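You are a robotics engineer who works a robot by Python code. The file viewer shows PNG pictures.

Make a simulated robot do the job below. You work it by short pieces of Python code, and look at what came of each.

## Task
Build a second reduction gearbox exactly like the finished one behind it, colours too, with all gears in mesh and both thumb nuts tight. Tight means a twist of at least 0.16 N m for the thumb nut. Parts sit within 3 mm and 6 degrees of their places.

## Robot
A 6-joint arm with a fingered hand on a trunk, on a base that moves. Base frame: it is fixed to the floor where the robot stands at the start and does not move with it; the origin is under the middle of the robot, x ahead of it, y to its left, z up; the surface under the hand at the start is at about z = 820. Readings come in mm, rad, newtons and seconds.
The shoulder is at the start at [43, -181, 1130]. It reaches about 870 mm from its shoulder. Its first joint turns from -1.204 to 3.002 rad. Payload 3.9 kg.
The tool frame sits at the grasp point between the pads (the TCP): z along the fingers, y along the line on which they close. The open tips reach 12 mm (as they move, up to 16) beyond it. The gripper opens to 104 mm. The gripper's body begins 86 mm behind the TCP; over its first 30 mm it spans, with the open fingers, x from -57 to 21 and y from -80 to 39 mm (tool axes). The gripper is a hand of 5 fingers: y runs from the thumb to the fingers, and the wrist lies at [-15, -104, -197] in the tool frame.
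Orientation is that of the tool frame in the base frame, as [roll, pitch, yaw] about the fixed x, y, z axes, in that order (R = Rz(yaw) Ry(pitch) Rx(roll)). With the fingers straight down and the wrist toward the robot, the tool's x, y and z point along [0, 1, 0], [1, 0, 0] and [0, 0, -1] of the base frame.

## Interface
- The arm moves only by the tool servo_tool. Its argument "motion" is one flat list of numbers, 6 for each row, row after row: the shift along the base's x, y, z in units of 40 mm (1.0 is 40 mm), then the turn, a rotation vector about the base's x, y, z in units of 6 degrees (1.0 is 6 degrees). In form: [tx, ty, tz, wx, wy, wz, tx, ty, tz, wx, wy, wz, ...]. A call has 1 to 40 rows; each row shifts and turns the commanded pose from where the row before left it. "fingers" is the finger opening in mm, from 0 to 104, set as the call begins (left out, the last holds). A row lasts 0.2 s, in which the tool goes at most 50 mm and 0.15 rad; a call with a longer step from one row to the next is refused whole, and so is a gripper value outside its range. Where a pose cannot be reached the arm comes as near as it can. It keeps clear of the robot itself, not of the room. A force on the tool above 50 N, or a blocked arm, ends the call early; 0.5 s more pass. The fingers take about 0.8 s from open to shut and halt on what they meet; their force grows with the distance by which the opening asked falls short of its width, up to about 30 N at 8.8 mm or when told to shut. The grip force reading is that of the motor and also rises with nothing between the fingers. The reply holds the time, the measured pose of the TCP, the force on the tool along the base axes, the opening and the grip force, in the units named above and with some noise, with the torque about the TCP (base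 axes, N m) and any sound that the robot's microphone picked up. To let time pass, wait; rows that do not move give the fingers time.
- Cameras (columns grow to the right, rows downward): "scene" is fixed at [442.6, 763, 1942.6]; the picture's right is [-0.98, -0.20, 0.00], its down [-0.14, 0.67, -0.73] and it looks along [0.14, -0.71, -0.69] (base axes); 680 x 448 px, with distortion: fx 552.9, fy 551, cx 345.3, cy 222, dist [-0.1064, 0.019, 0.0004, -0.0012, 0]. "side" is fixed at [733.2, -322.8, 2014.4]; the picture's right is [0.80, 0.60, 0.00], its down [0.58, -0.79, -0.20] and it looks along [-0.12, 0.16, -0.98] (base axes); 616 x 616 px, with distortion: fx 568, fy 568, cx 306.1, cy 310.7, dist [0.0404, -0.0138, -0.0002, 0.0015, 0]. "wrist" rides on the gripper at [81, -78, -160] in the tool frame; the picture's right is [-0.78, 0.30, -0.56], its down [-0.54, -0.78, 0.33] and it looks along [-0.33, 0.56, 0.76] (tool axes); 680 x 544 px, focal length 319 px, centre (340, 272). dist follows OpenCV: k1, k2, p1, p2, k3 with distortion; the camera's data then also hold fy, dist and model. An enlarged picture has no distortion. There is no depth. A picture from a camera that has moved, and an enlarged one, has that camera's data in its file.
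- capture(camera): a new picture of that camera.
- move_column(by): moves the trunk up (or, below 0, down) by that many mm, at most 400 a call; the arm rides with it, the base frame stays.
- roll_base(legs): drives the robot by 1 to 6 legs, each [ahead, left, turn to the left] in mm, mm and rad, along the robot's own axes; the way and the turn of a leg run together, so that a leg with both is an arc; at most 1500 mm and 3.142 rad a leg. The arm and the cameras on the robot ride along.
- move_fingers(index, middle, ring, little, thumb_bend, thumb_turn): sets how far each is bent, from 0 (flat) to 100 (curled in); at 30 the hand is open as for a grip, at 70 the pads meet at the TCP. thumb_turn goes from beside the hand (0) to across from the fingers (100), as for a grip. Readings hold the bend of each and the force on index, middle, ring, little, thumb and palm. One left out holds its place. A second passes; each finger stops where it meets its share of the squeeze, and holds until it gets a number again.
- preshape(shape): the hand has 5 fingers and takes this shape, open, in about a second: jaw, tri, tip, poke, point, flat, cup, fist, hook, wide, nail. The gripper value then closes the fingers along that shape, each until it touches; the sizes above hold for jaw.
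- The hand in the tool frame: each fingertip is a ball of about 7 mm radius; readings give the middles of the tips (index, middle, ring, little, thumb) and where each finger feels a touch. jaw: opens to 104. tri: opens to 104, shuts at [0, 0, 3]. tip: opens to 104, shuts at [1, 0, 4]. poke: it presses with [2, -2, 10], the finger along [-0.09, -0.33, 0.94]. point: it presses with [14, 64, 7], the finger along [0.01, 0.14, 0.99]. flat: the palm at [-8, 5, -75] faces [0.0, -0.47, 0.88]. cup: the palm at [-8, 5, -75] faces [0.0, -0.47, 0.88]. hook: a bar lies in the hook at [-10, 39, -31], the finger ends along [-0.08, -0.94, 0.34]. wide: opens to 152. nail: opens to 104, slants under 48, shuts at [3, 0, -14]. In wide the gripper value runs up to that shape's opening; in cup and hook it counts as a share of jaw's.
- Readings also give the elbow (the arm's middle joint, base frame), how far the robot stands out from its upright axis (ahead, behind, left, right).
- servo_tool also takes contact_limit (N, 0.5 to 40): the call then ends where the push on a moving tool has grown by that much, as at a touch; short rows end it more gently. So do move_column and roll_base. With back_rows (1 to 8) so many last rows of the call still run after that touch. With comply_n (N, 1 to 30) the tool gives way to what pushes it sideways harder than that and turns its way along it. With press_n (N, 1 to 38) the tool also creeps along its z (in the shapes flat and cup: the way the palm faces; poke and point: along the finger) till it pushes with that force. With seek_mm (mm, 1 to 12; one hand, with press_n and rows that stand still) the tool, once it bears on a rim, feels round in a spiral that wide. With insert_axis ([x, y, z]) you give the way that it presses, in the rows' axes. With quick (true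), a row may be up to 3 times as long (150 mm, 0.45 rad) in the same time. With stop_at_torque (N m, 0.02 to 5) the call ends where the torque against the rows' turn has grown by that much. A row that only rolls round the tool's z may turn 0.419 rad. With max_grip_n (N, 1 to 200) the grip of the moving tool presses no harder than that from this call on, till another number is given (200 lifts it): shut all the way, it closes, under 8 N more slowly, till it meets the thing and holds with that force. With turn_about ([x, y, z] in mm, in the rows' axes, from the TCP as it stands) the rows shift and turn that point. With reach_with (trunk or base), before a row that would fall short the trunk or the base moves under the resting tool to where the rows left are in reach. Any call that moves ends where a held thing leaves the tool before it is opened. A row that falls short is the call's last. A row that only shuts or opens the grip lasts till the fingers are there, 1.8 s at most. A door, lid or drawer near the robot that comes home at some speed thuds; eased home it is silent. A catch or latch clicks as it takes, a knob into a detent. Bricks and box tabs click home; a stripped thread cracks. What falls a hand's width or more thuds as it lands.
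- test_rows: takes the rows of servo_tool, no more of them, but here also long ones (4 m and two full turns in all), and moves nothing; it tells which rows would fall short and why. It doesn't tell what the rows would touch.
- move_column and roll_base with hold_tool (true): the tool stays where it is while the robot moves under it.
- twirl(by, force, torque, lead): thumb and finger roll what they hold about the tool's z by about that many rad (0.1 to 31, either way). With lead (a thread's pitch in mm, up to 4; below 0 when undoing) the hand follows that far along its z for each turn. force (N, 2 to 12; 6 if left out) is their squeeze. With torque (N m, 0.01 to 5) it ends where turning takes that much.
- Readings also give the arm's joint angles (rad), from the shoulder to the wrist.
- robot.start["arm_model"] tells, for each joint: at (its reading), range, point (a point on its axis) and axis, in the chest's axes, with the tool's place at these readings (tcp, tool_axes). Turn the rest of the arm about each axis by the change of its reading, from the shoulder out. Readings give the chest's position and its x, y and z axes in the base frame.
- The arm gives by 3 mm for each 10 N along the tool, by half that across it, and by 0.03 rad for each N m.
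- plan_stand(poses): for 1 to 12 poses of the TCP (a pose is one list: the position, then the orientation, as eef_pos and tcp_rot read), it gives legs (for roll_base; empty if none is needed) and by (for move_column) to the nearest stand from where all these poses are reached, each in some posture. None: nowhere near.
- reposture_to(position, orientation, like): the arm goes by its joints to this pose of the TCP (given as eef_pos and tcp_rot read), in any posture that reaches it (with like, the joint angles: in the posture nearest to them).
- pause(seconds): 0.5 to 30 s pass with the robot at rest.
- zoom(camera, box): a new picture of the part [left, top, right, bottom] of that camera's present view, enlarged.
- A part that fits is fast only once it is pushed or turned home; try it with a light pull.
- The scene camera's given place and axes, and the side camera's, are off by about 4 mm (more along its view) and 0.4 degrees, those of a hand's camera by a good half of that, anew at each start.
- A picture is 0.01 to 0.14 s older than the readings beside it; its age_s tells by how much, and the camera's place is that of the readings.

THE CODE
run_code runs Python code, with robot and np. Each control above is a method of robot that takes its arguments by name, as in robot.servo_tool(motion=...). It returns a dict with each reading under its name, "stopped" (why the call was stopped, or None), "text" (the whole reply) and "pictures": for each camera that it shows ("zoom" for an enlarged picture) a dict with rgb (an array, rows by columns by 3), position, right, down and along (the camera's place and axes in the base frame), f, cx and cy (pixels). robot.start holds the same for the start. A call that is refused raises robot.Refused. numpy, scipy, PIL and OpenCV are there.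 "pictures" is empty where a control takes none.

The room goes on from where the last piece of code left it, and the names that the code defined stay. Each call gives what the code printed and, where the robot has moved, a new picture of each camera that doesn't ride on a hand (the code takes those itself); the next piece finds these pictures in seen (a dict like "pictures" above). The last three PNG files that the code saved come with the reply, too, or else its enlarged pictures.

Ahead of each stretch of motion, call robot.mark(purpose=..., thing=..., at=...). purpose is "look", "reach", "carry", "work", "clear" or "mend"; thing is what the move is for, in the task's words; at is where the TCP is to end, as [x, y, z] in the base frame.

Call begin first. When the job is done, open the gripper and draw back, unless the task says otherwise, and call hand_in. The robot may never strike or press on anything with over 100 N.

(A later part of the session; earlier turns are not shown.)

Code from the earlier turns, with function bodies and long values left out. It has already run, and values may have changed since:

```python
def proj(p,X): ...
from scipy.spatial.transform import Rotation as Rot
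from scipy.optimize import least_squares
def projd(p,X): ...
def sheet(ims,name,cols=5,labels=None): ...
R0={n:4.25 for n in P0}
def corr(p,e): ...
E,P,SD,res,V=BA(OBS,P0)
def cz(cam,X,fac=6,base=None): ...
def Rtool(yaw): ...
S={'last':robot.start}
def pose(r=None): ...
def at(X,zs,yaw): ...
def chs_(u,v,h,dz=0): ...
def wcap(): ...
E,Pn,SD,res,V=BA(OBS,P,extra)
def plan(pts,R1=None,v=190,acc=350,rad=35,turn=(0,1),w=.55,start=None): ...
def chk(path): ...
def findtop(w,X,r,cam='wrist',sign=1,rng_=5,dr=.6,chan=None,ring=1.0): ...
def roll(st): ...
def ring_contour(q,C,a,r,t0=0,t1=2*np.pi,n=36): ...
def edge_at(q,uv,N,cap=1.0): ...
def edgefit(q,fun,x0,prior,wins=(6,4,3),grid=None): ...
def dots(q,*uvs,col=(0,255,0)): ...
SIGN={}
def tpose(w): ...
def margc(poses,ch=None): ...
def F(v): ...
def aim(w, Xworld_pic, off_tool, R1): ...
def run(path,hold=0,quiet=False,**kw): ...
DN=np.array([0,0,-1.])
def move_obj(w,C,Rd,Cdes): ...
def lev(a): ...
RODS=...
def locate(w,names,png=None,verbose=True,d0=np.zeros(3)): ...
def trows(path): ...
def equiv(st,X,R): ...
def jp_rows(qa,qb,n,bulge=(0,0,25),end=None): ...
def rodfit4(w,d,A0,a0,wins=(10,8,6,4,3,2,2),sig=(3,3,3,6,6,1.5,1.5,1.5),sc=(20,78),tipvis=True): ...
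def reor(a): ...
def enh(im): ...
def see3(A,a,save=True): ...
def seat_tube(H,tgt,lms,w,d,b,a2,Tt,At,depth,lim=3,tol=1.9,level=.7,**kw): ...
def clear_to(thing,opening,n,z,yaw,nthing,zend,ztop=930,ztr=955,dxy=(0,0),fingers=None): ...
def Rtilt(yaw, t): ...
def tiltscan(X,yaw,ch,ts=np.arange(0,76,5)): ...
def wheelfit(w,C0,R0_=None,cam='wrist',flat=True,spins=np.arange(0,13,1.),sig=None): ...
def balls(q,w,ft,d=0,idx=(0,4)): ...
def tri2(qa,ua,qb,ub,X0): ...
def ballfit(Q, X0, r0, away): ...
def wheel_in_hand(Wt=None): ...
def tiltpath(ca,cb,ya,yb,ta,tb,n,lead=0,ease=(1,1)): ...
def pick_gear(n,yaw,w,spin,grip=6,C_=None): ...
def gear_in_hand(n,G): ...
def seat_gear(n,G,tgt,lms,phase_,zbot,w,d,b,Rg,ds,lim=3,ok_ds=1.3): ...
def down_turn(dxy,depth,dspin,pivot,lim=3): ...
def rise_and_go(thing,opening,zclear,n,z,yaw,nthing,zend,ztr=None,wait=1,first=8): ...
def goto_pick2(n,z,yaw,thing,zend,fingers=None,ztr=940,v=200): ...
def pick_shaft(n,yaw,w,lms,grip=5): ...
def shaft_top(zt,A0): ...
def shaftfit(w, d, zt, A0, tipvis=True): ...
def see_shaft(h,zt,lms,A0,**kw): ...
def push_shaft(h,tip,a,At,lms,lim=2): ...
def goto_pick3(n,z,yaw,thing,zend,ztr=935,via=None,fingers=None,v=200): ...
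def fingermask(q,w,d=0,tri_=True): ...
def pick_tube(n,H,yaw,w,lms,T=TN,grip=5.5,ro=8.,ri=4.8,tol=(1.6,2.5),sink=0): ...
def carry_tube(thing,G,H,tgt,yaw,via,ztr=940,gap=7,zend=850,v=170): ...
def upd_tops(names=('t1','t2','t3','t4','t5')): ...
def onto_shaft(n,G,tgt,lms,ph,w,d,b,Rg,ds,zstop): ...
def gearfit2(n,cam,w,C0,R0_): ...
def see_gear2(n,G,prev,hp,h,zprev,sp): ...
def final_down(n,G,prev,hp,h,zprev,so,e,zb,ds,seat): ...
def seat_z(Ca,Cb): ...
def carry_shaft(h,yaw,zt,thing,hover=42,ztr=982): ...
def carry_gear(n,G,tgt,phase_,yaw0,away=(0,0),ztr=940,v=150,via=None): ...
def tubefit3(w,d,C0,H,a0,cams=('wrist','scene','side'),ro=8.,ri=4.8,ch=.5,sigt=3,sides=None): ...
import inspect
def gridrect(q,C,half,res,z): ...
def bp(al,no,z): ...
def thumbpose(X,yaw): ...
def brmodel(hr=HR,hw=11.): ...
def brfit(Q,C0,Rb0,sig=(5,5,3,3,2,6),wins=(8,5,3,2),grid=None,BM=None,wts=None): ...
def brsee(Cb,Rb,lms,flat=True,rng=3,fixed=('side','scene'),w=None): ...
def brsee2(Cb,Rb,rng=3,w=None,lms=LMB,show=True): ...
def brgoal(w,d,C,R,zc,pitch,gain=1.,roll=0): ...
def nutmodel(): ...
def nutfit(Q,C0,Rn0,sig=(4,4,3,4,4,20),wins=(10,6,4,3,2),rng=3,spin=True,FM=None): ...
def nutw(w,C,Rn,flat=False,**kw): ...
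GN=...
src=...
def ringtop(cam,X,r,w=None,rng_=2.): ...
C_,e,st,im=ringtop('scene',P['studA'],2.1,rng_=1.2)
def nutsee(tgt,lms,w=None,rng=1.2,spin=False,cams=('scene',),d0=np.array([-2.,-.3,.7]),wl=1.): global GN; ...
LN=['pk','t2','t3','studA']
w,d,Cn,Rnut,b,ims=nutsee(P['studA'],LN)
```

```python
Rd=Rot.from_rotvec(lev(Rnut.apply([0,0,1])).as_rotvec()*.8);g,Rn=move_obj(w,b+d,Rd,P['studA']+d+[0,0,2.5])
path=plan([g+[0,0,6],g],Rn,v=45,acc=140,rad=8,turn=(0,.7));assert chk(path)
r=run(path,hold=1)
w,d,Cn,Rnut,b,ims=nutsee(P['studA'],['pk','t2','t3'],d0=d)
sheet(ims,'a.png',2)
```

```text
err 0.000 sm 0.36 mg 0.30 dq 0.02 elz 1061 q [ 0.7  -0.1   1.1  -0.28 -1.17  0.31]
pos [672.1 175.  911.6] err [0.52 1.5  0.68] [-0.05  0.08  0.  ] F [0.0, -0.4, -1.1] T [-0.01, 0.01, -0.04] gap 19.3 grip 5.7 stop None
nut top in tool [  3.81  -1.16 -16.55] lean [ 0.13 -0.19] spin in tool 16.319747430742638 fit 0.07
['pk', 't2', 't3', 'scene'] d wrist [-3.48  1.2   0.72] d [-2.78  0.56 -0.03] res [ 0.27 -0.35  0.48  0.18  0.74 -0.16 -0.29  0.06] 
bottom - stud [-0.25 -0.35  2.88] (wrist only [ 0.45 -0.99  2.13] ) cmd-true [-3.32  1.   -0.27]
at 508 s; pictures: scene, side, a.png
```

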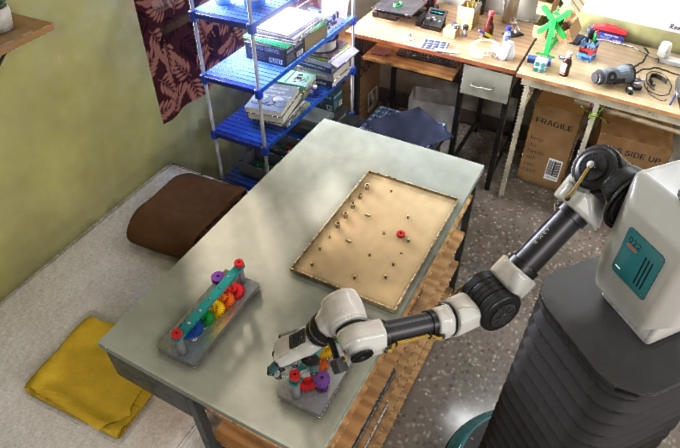

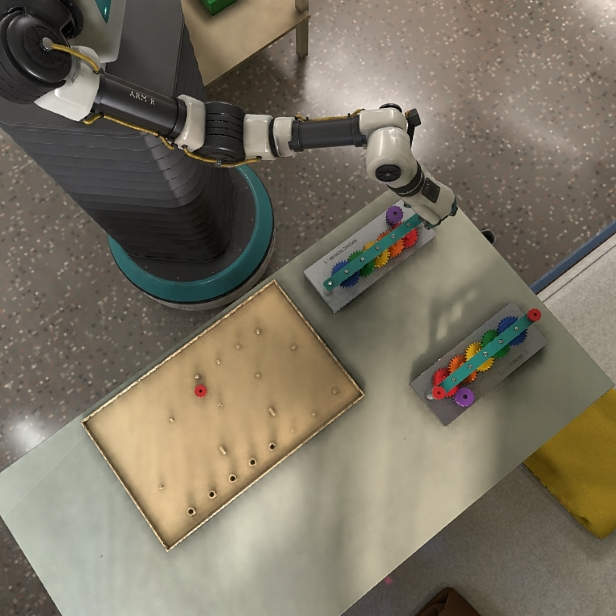

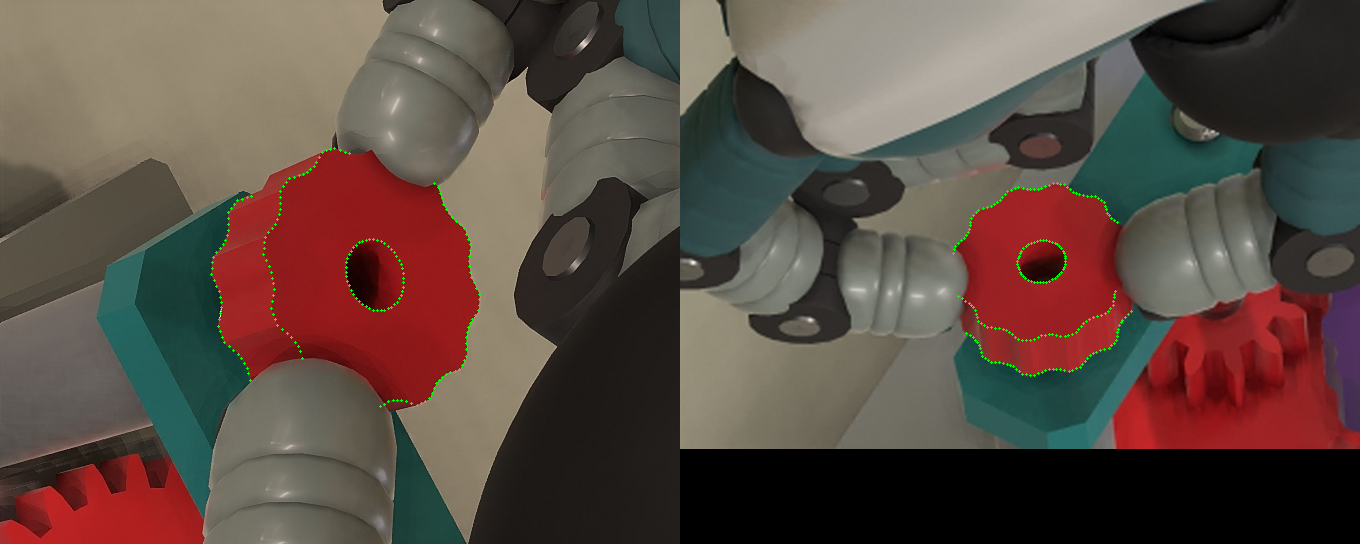

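```python
c,Rc=S['cmd'];r=run([(c+[0,.3,-z],Rc) for z in(1,2,3,4,5,6,7,8,9,10,11)],contact_limit=2);print(r['finger forces'],r['touch'])
w,d,Cn,Rnut,b,ims=nutsee(P['studA'],['pk','t2','t3'],d0=d)
sheet(ims,'a.png',2)
```

```text
pos [672.3 173.8 904.6] err [0.72 0.   4.68] [-0.03  0.02  0.  ] F [1.2, 0.1, -0.9] T [-0.01, -0.02, 0.01] gap 18.9 grip 6.2 stop stopped in row 10: the force on the tool changed by as much as was asked; the commanded pose now lies on the row's line, as far along as the tool got
[6.5, 0.0, 0.0, 0.0, 5.3, 0.0] [[1.9, 11.5, -12.3], None, None, None, [0.7, -11.8, -12.9]]
nut top in tool [  3.42  -1.06 -16.16] lean [-0.06 -0.27] spin in tool 16.78580148149129 fit 0.14
['pk', 't2', 't3', 'scene'] d wrist [-3.07  1.35  0.54] d [-2.66  0.87  0.04] res [ 0.12 -0.46  0.25  0.3   0.43  0.01 -0.13  0.04] 
bottom - stud [-0.11  0.18 -4.03] (wrist only [ 0.3  -0.29 -4.53] ) cmd-true [-2.5   0.42 -0.06]
at 510 s; pictures: scene, side, a.png
```

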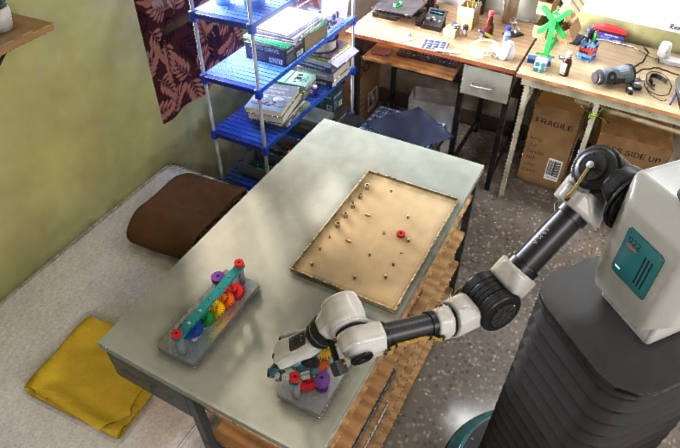

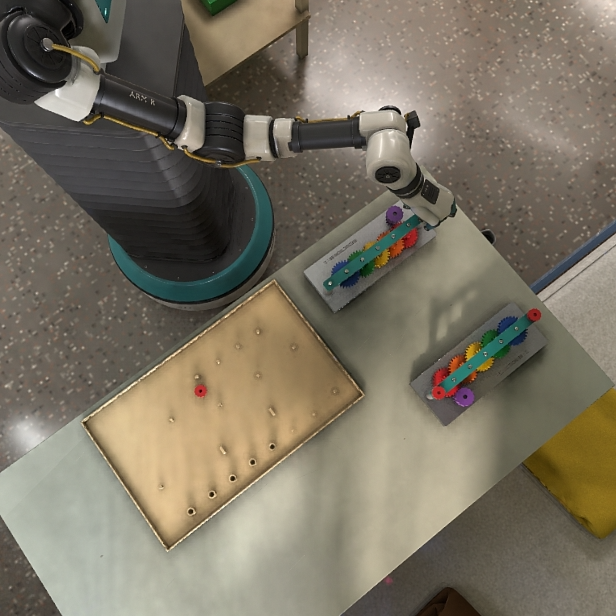

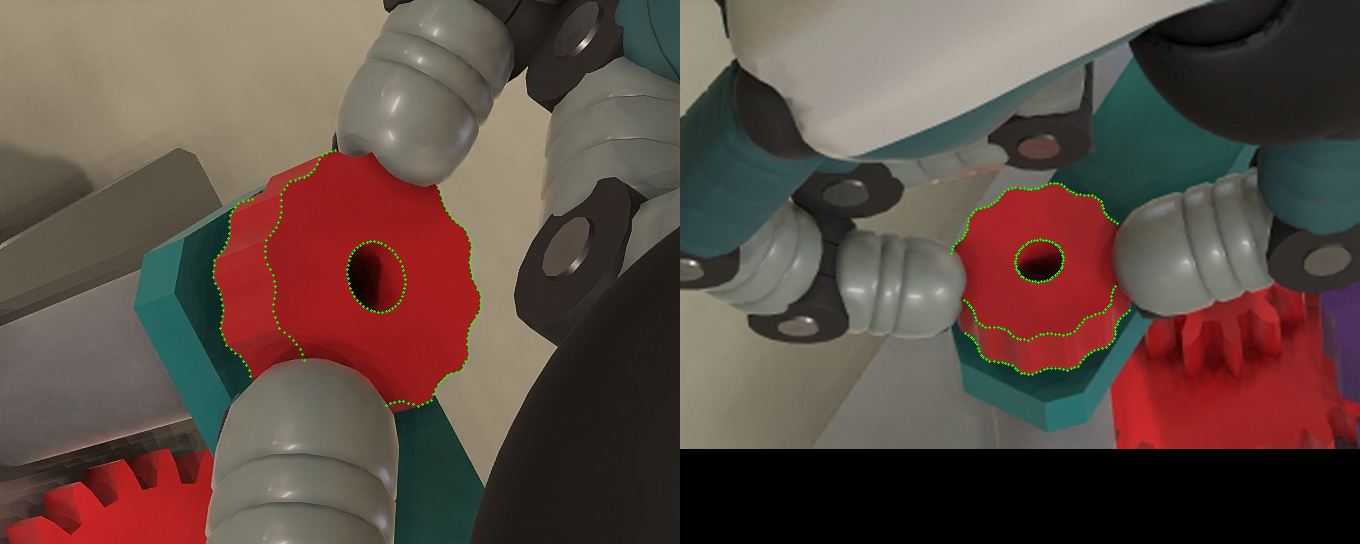

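```python
robot.mark(purpose='work',thing='thumb nut',at=F(S['cmd'][0]-[0,0,3.5]))
r=robot.twirl(by=12.6,force=6,torque=0.22,lead=1.0);S['last']=r;S['cmd']=pose(r);print(r['text'])
w,d,Cn,Rnut,b,ims=nutsee(P['studA'],['pk','t2','t3'],d0=d,rng=2.4,spin=True)
sheet(ims,'a.png',2)
```

```text
clock: 551.9
eef_pos: [672.2, 175.0, 903.8]
tcp_rot: [3.141, 0.016, 1.885]
ft_force: [0.4, -1.1, -0.5]
ft_torque: [-0.02, 0.03, -0.02]
finger_gap: 25.8
grasp_force: 0.1
shape: nail
bend: [71.0, 95.0, 97.0, 99.0, 50.0, 100.0]
finger forces: [0.0, 0.0, 0.1, 0.1, 0.0, 0.0]
fingertips: [[8.8, 20.8, -12.9], [-9.3, -3.4, -49.9], [-25.2, -5.8, -59.1], [-36.2, -6.8, -64.4], [-4.6, -20.0, -14.7]]
joint angles: [0.693, -0.105, 0.0, 1.08, -0.293, -1.15, 0.318]
elbow: [294.3, 3.3, 1061.1]
trunk travel left (down, up): [-400.0, 58.0]
robot x, y, heading: [7.8, 3.9, 0.565]
stands out: [717.0, 311.0, 297.0, 284.0]
chest position: [-10.2, -16.0, 1296.7]
chest axes: [[0.8456, 0.5338, -0.0115], [-0.5338, 0.8456, 0.0018], [0.0106, 0.0046, 0.9999]]
fingers rolled: 12.566
strokes: 21
nut top in tool [  3.33  -0.93 -14.72] lean [ 0.13 -0.15] spin in tool 25.6221935164656 fit 0.05
['pk', 't2', 'scene'] d wrist [-4.16  1.37  0.53] d [-3.67  0.75 -0.07] res [ 0.17 -0.55  0.4   0.2  -0.12  0.07] 
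bottom - stud [-0.13  0.14 -6.77] (wrist only [ 0.36 -0.48 -7.37] ) cmd-true [-2.46  1.58  0.43]
at 552 s; pictures: scene, side, a.png
```

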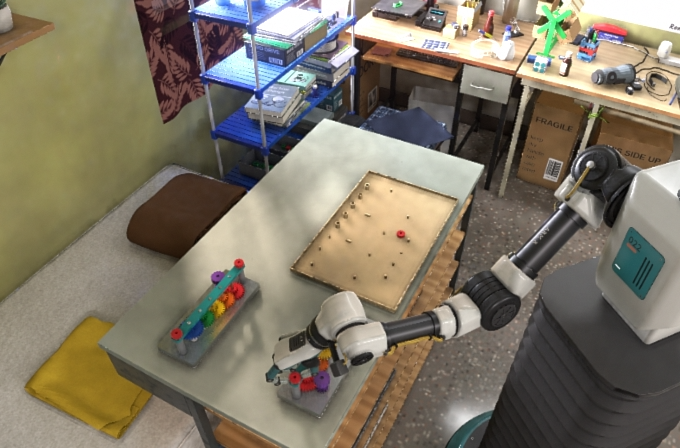

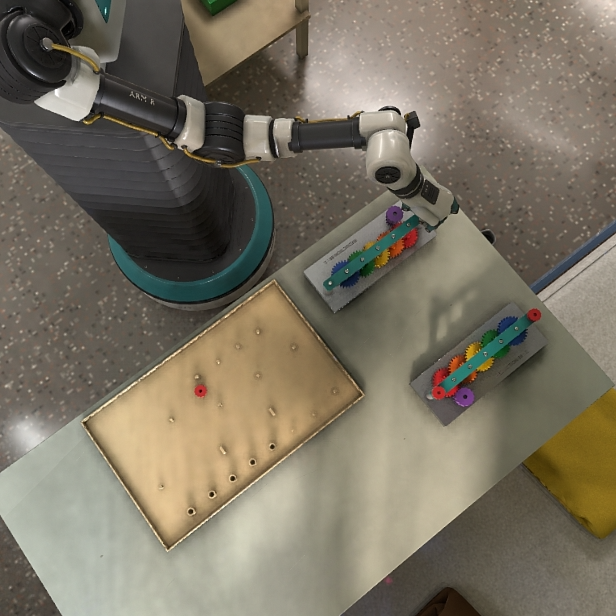

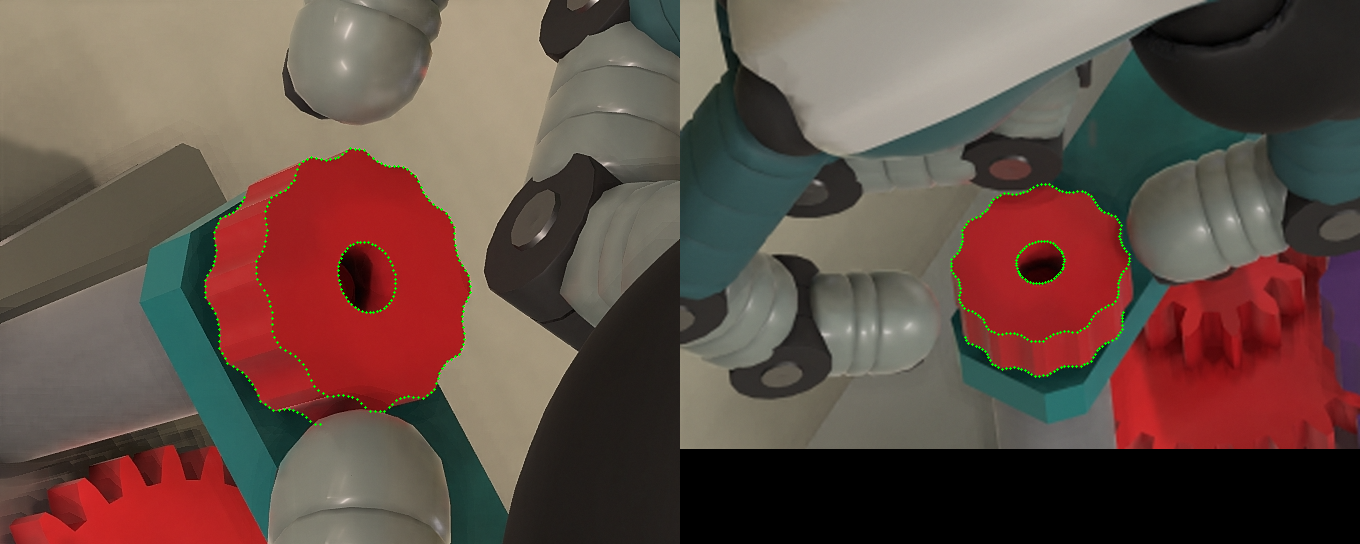

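```python
c,Rc=S['cmd'];r=run([(c-[0,0,1.8],Rc)]);print(r['fingertips'])
r=robot.twirl(by=9,force=6,torque=0.22,lead=1.25);S['last']=r;S['cmd']=pose(r);print(r['text'])
GN=(GN[0]-[0,0,1.5],GN[1])
w,d,Cn,Rnut,b,ims=nutsee(P['studA'],['pk','t2','t3'],d0=d,rng=2.4,spin=True)
sheet(ims,'a.png',2)
```

```text
pos [670.9 174.4 900.1] err [-1.3 -0.6 -1.9] [-0.02  0.06 -0.  ] F [-0.2, 0.6, 0.5] T [-0.02, 0.0, -0.01] gap 29.1 grip 0.0 stop None
[[1.9, 22.1, -12.5], [-8.7, -2.6, -46.8], [-24.8, -7.1, -54.8], [-37.2, -7.4, -61.2], [1.7, -22.6, -14.6]]
clock: 620.9
eef_pos: [672.7, 175.9, 909.0]
tcp_rot: [-3.127, 0.008, 2.627]
ft_force: [-0.3, 0.1, 0.9]
ft_torque: [0.02, -0.02, 0.01]
finger_gap: 42.1
grasp_force: 0.0
shape: nail
bend: [63.0, 93.0, 95.0, 96.0, 42.0, 100.0]
finger forces: [0.0, 0.0, 0.1, 0.0, 0.0, 0.0]
fingertips: [[0.8, 27.6, -14.0], [-8.8, -3.9, -47.1], [-24.8, -7.1, -54.8], [-37.2, -7.4, -61.2], [0.7, -29.2, -14.8]]
joint angles: [0.782, 0.045, 0.0, 1.051, 0.337, -1.264, -0.527]
elbow: [337.1, -26.0, 1082.3]
trunk travel left (down, up): [-400.0, 58.0]
robot x, y, heading: [7.8, 3.9, 0.565]
stands out: [716.0, 311.0, 296.0, 311.0]
chest position: [-9.6, -16.2, 1296.7]
chest axes: [[0.8456, 0.5337, -0.0118], [-0.5337, 0.8456, 0.0021], [0.0111, 0.0045, 0.9999]]
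fingers rolled: 7.959
strokes: 15
stopped: the twist at the wrist rose to the torque asked for
nut top in tool [  3.99  -1.07 -17.53] lean [-0.74  0.94] spin in tool 25.0571236260557 fit 0.18
['pk', 't2', 'scene'] d wrist [-4.03  0.32  0.76] d [-2.91  0.05 -0.16] res [ 0.74 -0.48  0.74  0.4  -0.35  0.04] 
bottom - stud [-0.56  0.19  1.39] (wrist only [ 0.55 -0.07  0.47] ) cmd-true [-3.32  0.43  0.34]
at 621 s; pictures: scene, side, a.png
```

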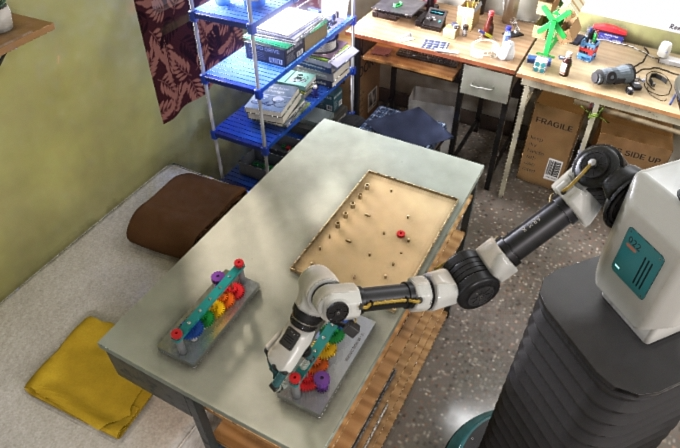

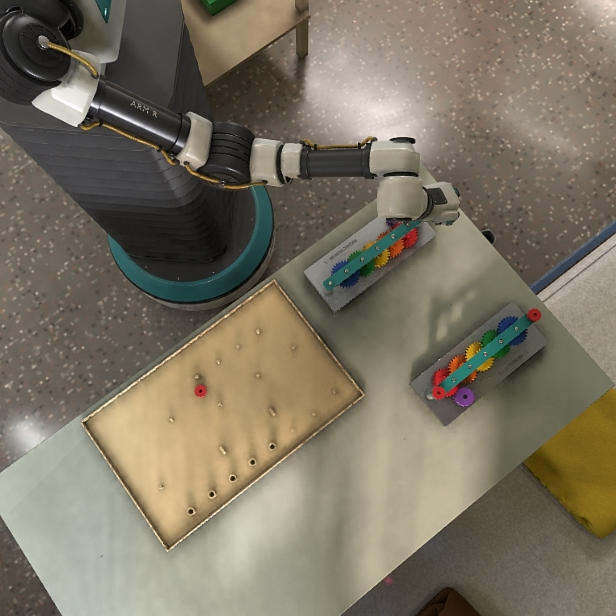

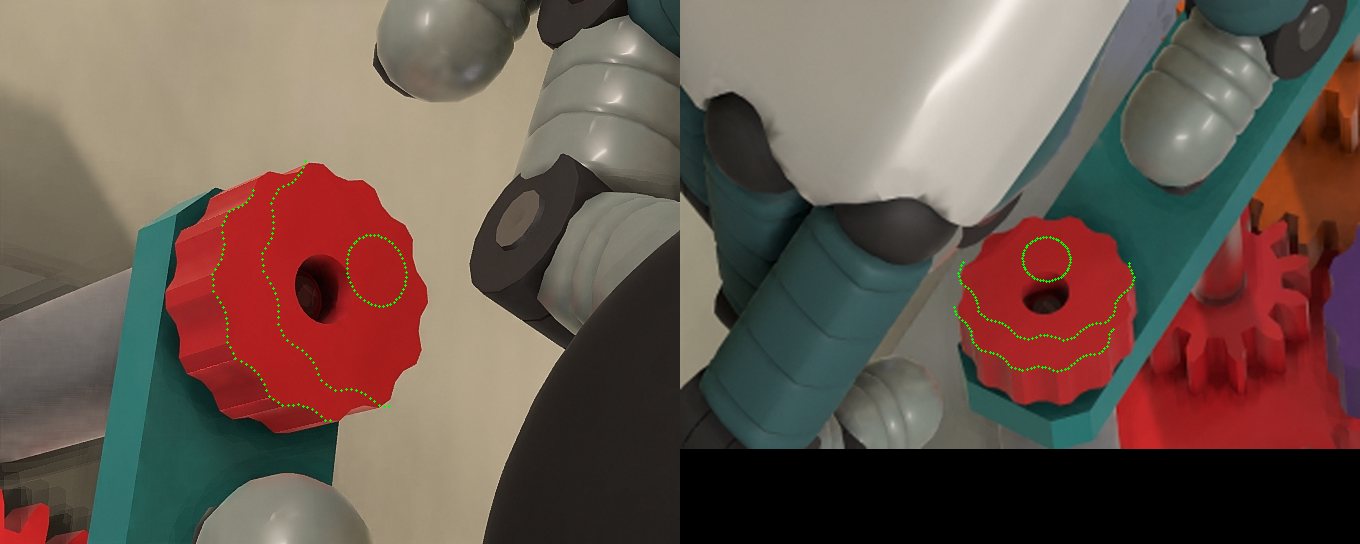

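```python
w=wcap();pt,Rt=tpose(w);GN=(Rt.inv().apply(P['studA']+[0,0,4.5]+d-pt),Rt.inv()*Rot.from_euler('z',0))
w,d,Cn,Rnut,b,ims=nutsee(P['studA'],['pk','t2','t3'],d0=d,rng=2.4,spin=True)
def nutfixed(n,cams=('scene',),w=None):
    # height of a nut on its stud: its axis is known
    out=[]
    for c_ in cams:
        q=cz(c_,P[n],18);C,R,e,im=nutfit([q],np.r_[P[n][:2],917.4],Rot.identity(),sig=(3,3,.02,.1,.1,20),rng=2.4,spin=True);v=C-q['position'];sl=v[:2]/v[2]
        dz=-((C[:2]-P[n][:2])@sl)/(sl@sl);print(n,c_,'top z',round(C[2]+dz,2),'off',np.round(C[:2]+sl*dz-P[n][:2],2),'spin',round(R.as_euler('xyz',degrees=True)[2]%30,2),round(e,2));out+=im
    return out
ims+=nutfixed('studA');print(Rnut.as_euler('xyz',degrees=True)[2]%30,Rt.as_euler('xyz',degrees=True))
sheet(ims,'a.png',2)
```

```text
nut top in tool [ 4.21 -1.22 -9.02] lean [0.21 0.1 ] spin in tool 25.579874364966116 fit 0.03
['pk', 't2', 'scene'] d wrist [-3.97  0.29  0.63] d [-3.8   0.17  0.76] res [ 0.13 -0.38  0.35  0.21 -0.1   0.05] 
bottom - stud [-0.15  0.1  -8.04] (wrist only [ 0.01 -0.03 -7.92] ) cmd-true [-4.22  0.55  1.25]
studA scene top z 916.4 off [-0.12 -0.05] spin 26.08 0.46
25.97690101015783 [-179.15    0.38  150.4 ]
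at 621 s; pictures: a.png
```

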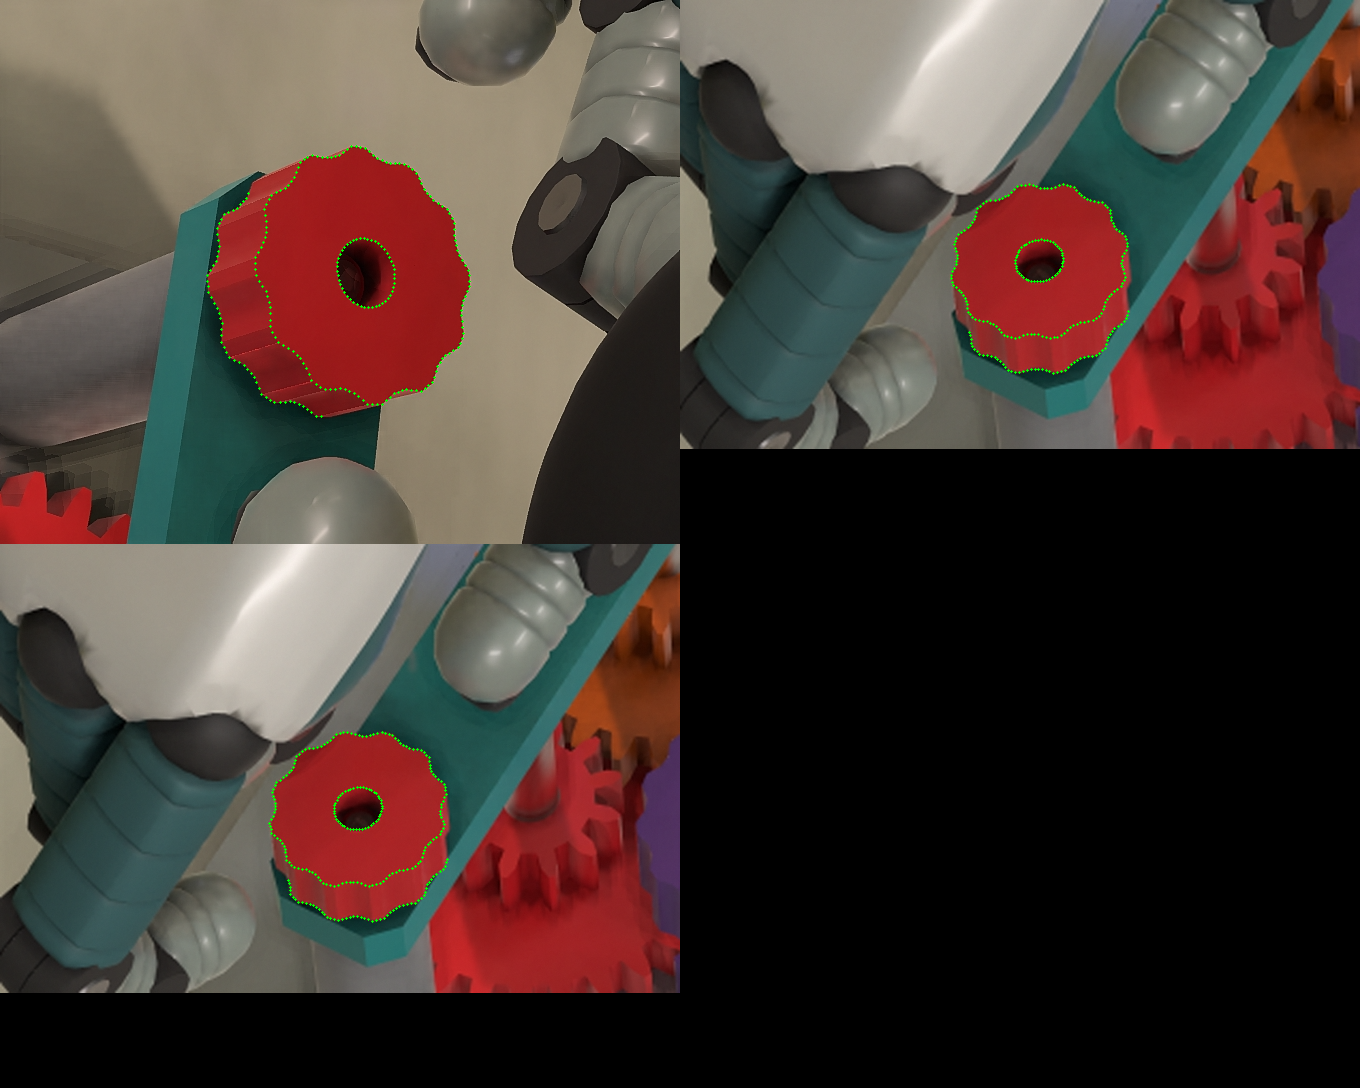

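```python
def nut_regrip(n,yaw,lms,T=np.array([3.7,-1.2,-16.])):
    global w,d,Cn,Rnut,b,GN
    R1=Rtool(yaw);g=aim(w,Cn+d,T,R1);c=S['cmd'][0]
    path=plan([g],R1,v=30,acc=100,w=.6,turn=(0,.85));assert chk(path)
    r=run(path,hold=1,fingers=32);print(r['finger forces'])
    w=wcap();pt,Rt=tpose(w);GN=(Rt.inv().apply(Cn+d-pt),Rt.inv()*Rnut)
    w,d,Cn,Rnut,b,ims=nutsee(P[n],lms,w=w,d0=d,rng=2.4,spin=False);return ims
robot.mark(purpose='work',thing='thumb nut',at=F(np.r_[S['cmd'][0][:2],901]))
ims=nut_regrip('studA',131,['pk','t2','t3'])
sheet(ims,'a.png',2)
```

```text
err 0.000 sm 0.30 mg 0.39 dq 0.12 elz 1062 q [ 0.71 -0.01  1.12  0.09 -1.17 -0.16]
pos [673.8 174.7 901.6] err [ 2.02 -0.36 -0.41] [ 0.05 -0.15  0.09] F [-0.1, 0.5, 0.0] T [0.03, 0.01, -0.04] gap 31.7 grip 0.0 stop None
[0.0, 0.1, 0.1, 0.0, 0.1, 0.0]
nut top in tool [  4.21  -1.33 -15.45] lean [ 0.12 -0.11] spin in tool 14.92758595823264 fit 0.04
['pk', 't2', 'scene'] d wrist [-4.18  0.74  1.  ] d [-3.68  0.46  0.51] res [ 0.16 -0.35  0.46  0.25 -0.13  0.04] 
bottom - stud [-0.04  0.   -8.31] (wrist only [ 0.46 -0.28 -8.8 ] ) cmd-true [-4.77  0.98  0.96]
at 623 s; pictures: scene, side, a.png
```

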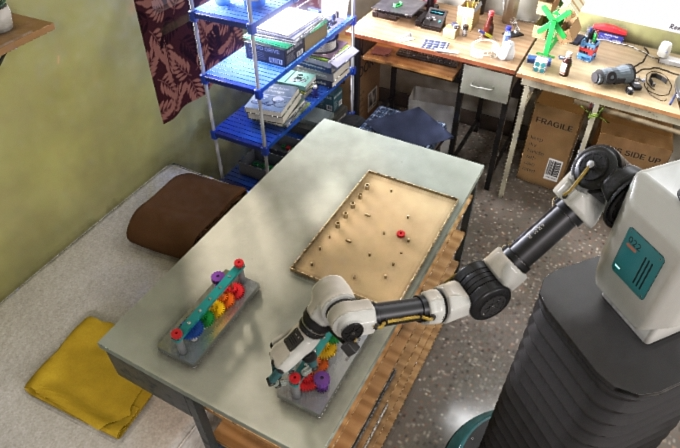

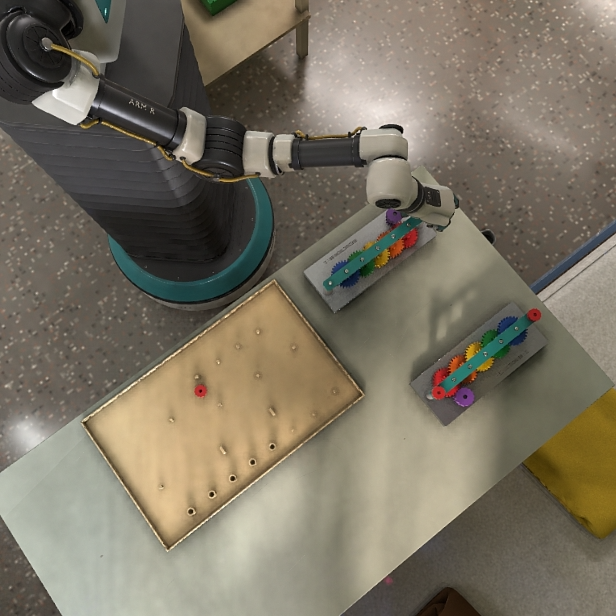

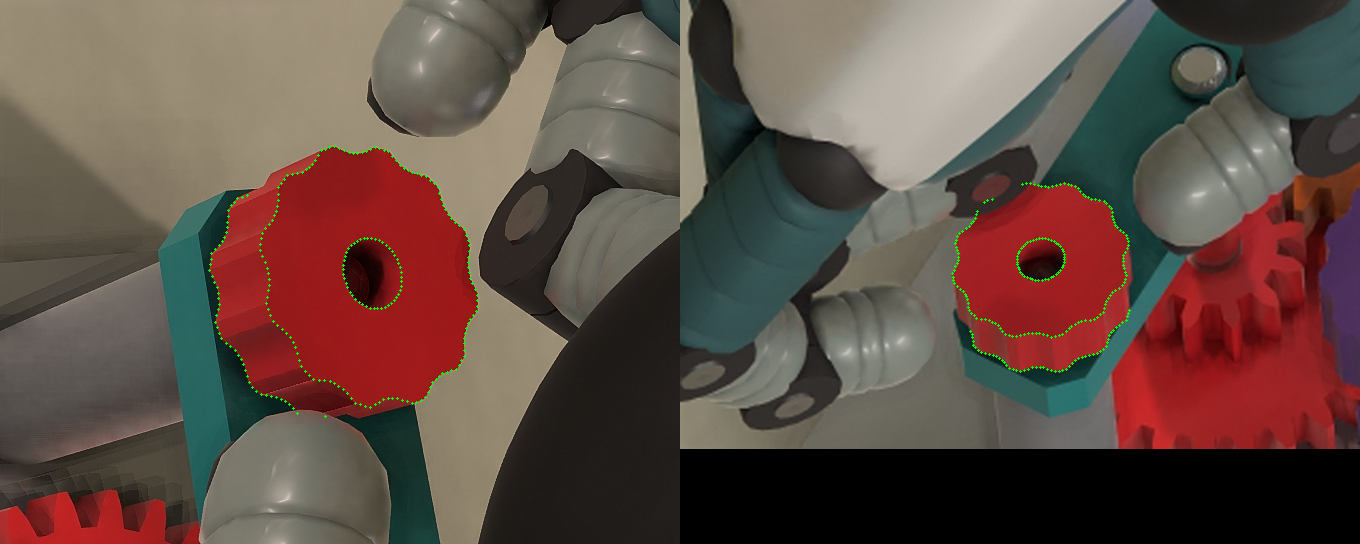

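```python
def nut_twist(n,lms,grip=14,lim=.2,deg=36,step=2,close=True):
    global w,d,Cn,Rnut,b,GN
    s0=Rnut.as_euler('xyz',degrees=True)[2]
    if close:
        r=run([],hold=4,fingers=0,max_grip_n=grip);print(r['finger forces'],r['touch'],r['fingertips'],{k:r[k] for k in r if 'mean' in k})
    c,Rc=S['cmd'];ax=c+Rc.apply([3.9,-1.2,0]);y0=pose(S['last'])[1].as_euler('xyz',degrees=True)[2]
    path=[(ax+Rot.from_euler('z',-a,degrees=True).apply(c-ax),Rot.from_euler('z',-a,degrees=True)*Rc) for a in np.arange(step,deg+.1,step)]
    r=run(path,stop_at_torque=lim);print(r['finger forces'],r.get('touch'),r['fingertips']);print('hand turned',y0-pose(r)[1].as_euler('xyz',degrees=True)[2])
    w=wcap();pt,Rt=tpose(w);GN=(Rt.inv().apply(Cn+d-pt),Rt.inv()*Rnut)
    w,d,Cn,Rnut,b,ims=nutsee(P[n],lms,w=w,d0=d,rng=2.,spin=True);print('nut turned (mod 30)',(s0-Rnut.as_euler('xyz',degrees=True)[2]+5)%30-5);return ims
ims=nut_twist('studA',['pk','t2','t3'])
print(S['last']['text'])
sheet(ims,'a.png',2)
```

```text
pos [674.1 174.2 902.1] err [ 2.32 -0.86  0.09] [-0.03 -0.22  0.09] F [0.43, 0.01, 0.22] T [-0.02, -0.01, -0.02] gap 18.1 grip 13.9 stop None
[13.1, 0.0, 0.0, 0.0, 13.1, 0.0] [[1.8, 12.0, -9.7], None, None, None, [1.0, -13.4, -9.7]] [[4.1, 15.3, -12.4], [-8.6, -3.2, -55.4], [-25.8, -6.6, -64.2], [-37.2, -6.5, -68.8], [3.3, -18.6, -15.0]] {'mean force': [0.43, 0.01, 0.22]}
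pos [672.7 174.3 902.5] err [2.84 0.86 0.49] [ 0.01 -0.22 24.52] F [0.1, 1.3, 0.7] T [0.02, -0.04, 0.21] gap 18.0 grip 14.0 stop stopped in row 7: the torque grew by the amount asked; the commanded pose is now the measured one
[14.7, 0.1, 0.0, 0.0, 14.8, 0.0] [[0.9, 11.3, -9.2], None, None, None, [2.1, -12.5, -11.0]] [[4.1, 15.3, -12.4], [-9.1, -3.4, -59.1], [-25.4, -3.7, -65.4], [-36.8, -5.1, -71.0], [1.2, -18.5, -14.1]]
hand turned 11.573747461642654
nut top in tool [  4.57  -1.35 -15.22] lean [ 0.1  -0.25] spin in tool 25.46726643579518 fit 0.08
['pk', 't2', 'scene'] d wrist [-4.28  0.65  0.97] d [-3.89  0.32  0.56] res [ 0.11 -0.38  0.39  0.24 -0.1   0.04] 
bottom - stud [-0.09  0.1  -8.07] (wrist only [ 0.3  -0.22 -8.48] ) cmd-true [-3.46  1.12  0.99]
nut turned (mod 30) 0.9714538373913522
clock: 627.0
eef_pos: [672.7, 174.3, 902.5]
tcp_rot: [3.138, 0.001, 2.086]
ft_force: [0.1, 1.3, 0.7]
ft_torque: [0.02, -0.04, 0.21]
finger_gap: 18.0
grasp_force: 14.0
shape: nail
bend: [72.0, 100.0, 100.0, 100.0, 50.0, 100.0]
finger forces: [14.7, 0.1, 0.0, 0.0, 14.8, 0.0]
fingertips: [[4.1, 15.3, -12.4], [-9.1, -3.4, -59.1], [-25.4, -3.7, -65.4], [-36.8, -5.1, -71.0], [1.2, -18.5, -14.1]]
touch: [[0.9, 11.3, -9.2], -, -, -, [2.1, -12.5, -11.0]]
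joint angles: [0.688, -0.058, 0.0, 1.121, -0.096, -1.148, 0.079]
elbow: [304.3, -7.6, 1059.3]
joints allow a turn about the tool's z of: [1.222, -1.047]
trunk travel left (down, up): [-400.0, 58.0]
robot x, y, heading: [7.8, 3.9, 0.565]
stands out: [713.0, 311.0, 297.0, 284.0]
chest position: [-10.2, -15.9, 1296.7]
chest axes: [[0.8456, 0.5338, -0.0115], [-0.5338, 0.8456, 0.0017], [0.0107, 0.0047, 0.9999]]
stopped in row 7: the torque grew by the amount asked; the commanded pose is now the measured one
at 627 s; pictures: scene, side, a.png
```

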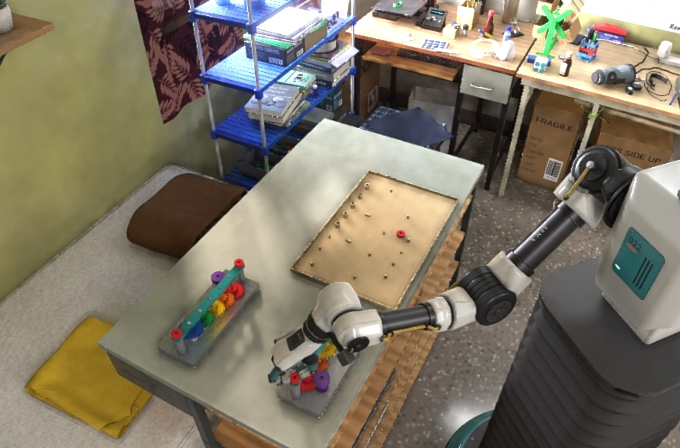

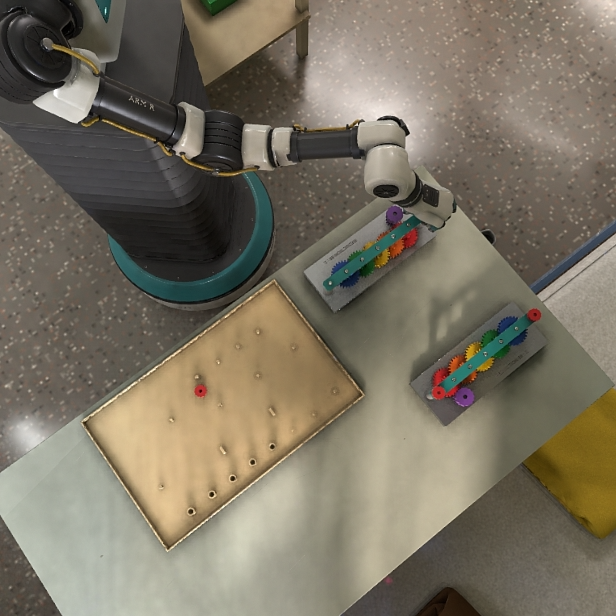

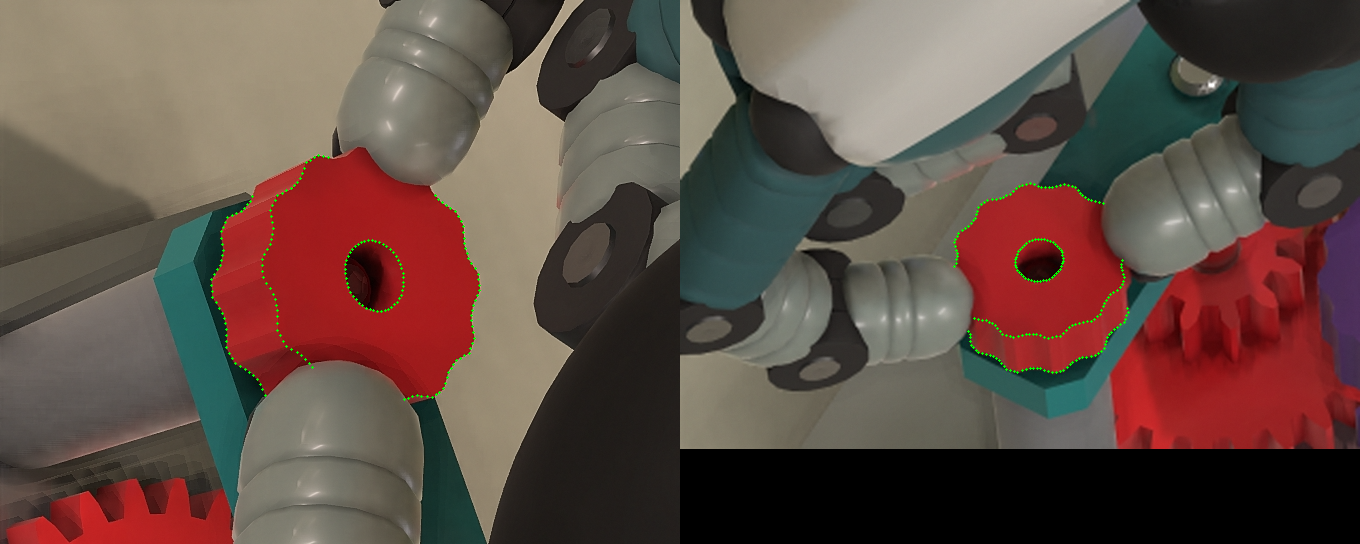

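```python
Q=[cz('side',P['nut2'],14),cz('scene',P['nut2'],20)]
C2n,R2n,e,ims=nutfit(Q,P['nut2'],Rot.identity(),sig=(3,3,.5,.1,.1,20),rng=1.2,spin=True);sp=R2n.as_euler('xyz',degrees=True)[2]%30;print(C2n,sp,e,'valley yaws',(sp+15)%30+np.array([0,30,90,120]))
ys=(0,10,20,30,60,75,90,105,120,135,150);print(ys)
for st in[(5,0,18),(5,0,15),(5,0,12)]:
    ch=chs_(*st);print(st)
    for n,zs in(('nut2',(820,880)),('studB',(899,940))):print('  ',n,np.array([margc(at(P[n],zs,y),ch).min() for y in ys]))
sheet(ims,'a.png',2)
```

```text
[ 516.82 -385.52  837.  ] 14.113240275922935 0.4938355240337479 valley yaws [ 29.11  59.11 119.11 149.11]
(0, 10, 20, 30, 60, 75, 90, 105, 120, 135, 150)
(5, 0, 18)
   nut2 [ 0.14  0.23  0.3   0.28  0.18  0.09 -0.1  -0.1  -0.1   0.1   0.16]
   studB [0.07 0.14 0.2  0.2  0.23 0.28 0.34 0.42 0.44 0.44 0.43]
(5, 0, 15)
   nut2 [0.17 0.25 0.34 0.33 0.25 0.2  0.16 0.13 0.15 0.18 0.2 ]
   studB [0.11 0.16 0.15 0.15 0.17 0.21 0.27 0.35 0.43 0.46 0.41]
(5, 0, 12)
   nut2 [0.2  0.27 0.36 0.37 0.31 0.27 0.24 0.22 0.22 0.23 0.23]
   studB [0.12 0.11 0.1  0.1  0.12 0.15 0.21 0.28 0.36 0.43 0.4 ]
at 627 s; pictures: a.png
```

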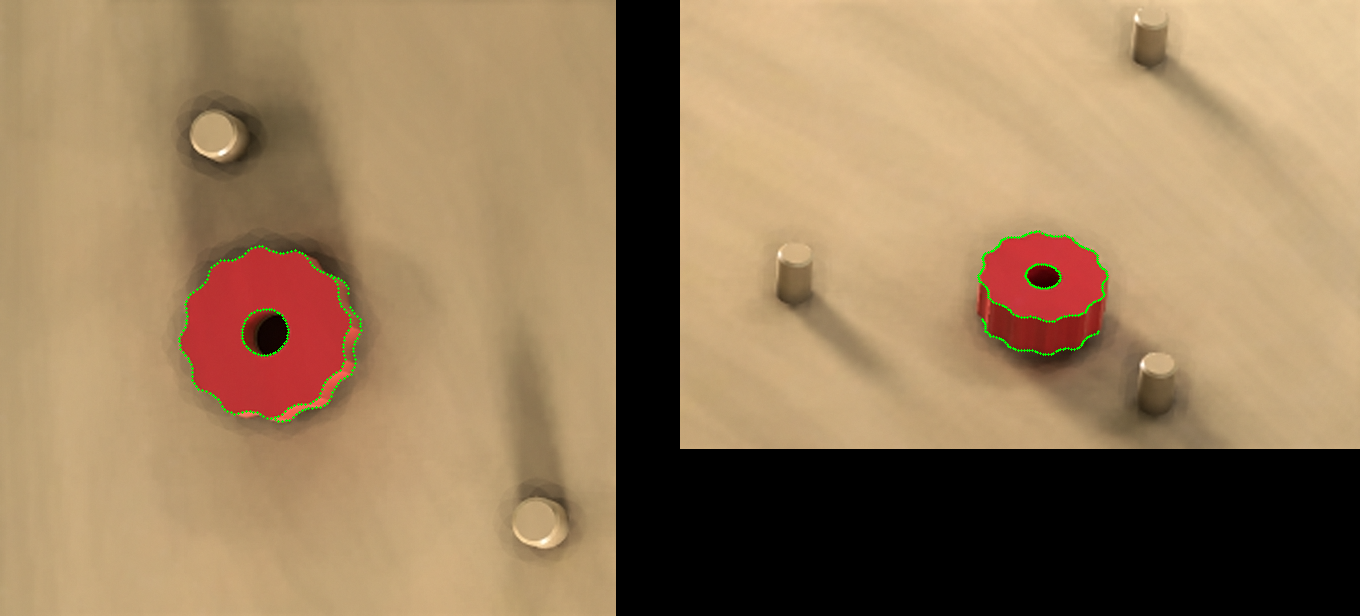

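```python
c,Rc=S['cmd'];robot.mark(purpose='clear',thing='thumb nut',at=F(c+[0,0,25]))
r=run([(c+[0,0,z],Rc) for z in(0,2,9,22)],fingers=35);print(r['finger forces'])
stN=(5,0,12);yaw=119;TNUT=np.array([3.6,-1.3,-16.8]);Xp=np.r_[(P['nut2']-Rtool(yaw).apply(TNUT))[:2],890]
X,Rr=equiv(stN,Xp,Rtool(yaw));print(X,Rr.as_euler('xyz',degrees=True))
c,Rc=S['cmd'];path=plan([np.r_[c[:2]+[-4,-25],936],np.r_[628,-110,932],X],Rr,rad=[15,40],turn=(.1,.95));assert chk(path)
robot.mark(purpose='reach',thing='thumb nut',at=F(np.r_[Xp[:2],821]))
r=run(path);r=roll(stN)
w=wcap();pt,Rt=tpose(w);d=locate(w,['nut2'])
Cn,Rnut,t,im=nutw(w,P['nut2']+d,R2n,flat=True,rng=2,spin=False)
sheet([im,w['rgb'],cz('scene',P['studA'],12)['rgb']],'a.png',2)
```

```text
pos [673.3 175.5 924.5] err [0.6 1.2 0. ] [ 0.03 -0.05 -0.34] F [0.2, 0.2, -0.6] T [-0.02, -0.01, 0.01] gap 36.0 grip 0.1 stop None
[0.0, 0.0, 0.0, 0.0, 0.0, 0.0]
[ 623.1  -185.96  890.  ] [180.     0.   139.26]
err 0.000 sm 0.20 mg 0.36 dq 0.17 elz 1020 q [-0.16  1.1   1.69  1.24 -0.82 -0.26]
pos [ 624.  -185.   892.3] err [0.9  0.96 2.3 ] [ 0.16 -0.13 -0.32] F [-0.5, 0.0, -0.3] T [0.01, 0.03, -0.02] gap 36.0 grip 0.1 stop None
rolled (array([ 3.51, -2.12]), np.float64(0.20873040801367057)) [11.9, -1.4, 0.209] want [ 4.81 -1.38] 0.209 tcp [521.2, -386.4, 891.3] [179.79   0.06 118.6 ] None 36.0 0.0
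locate [-2.05 -0.52  0.69] ['nut2'] res [0. 0.]
nut top in tool [ 4.19 -4.99 54.55] lean [-0.06 -0.09] spin in tool 15.430109439745507 fit 0.01
at 634 s; pictures: scene, side, a.png
```

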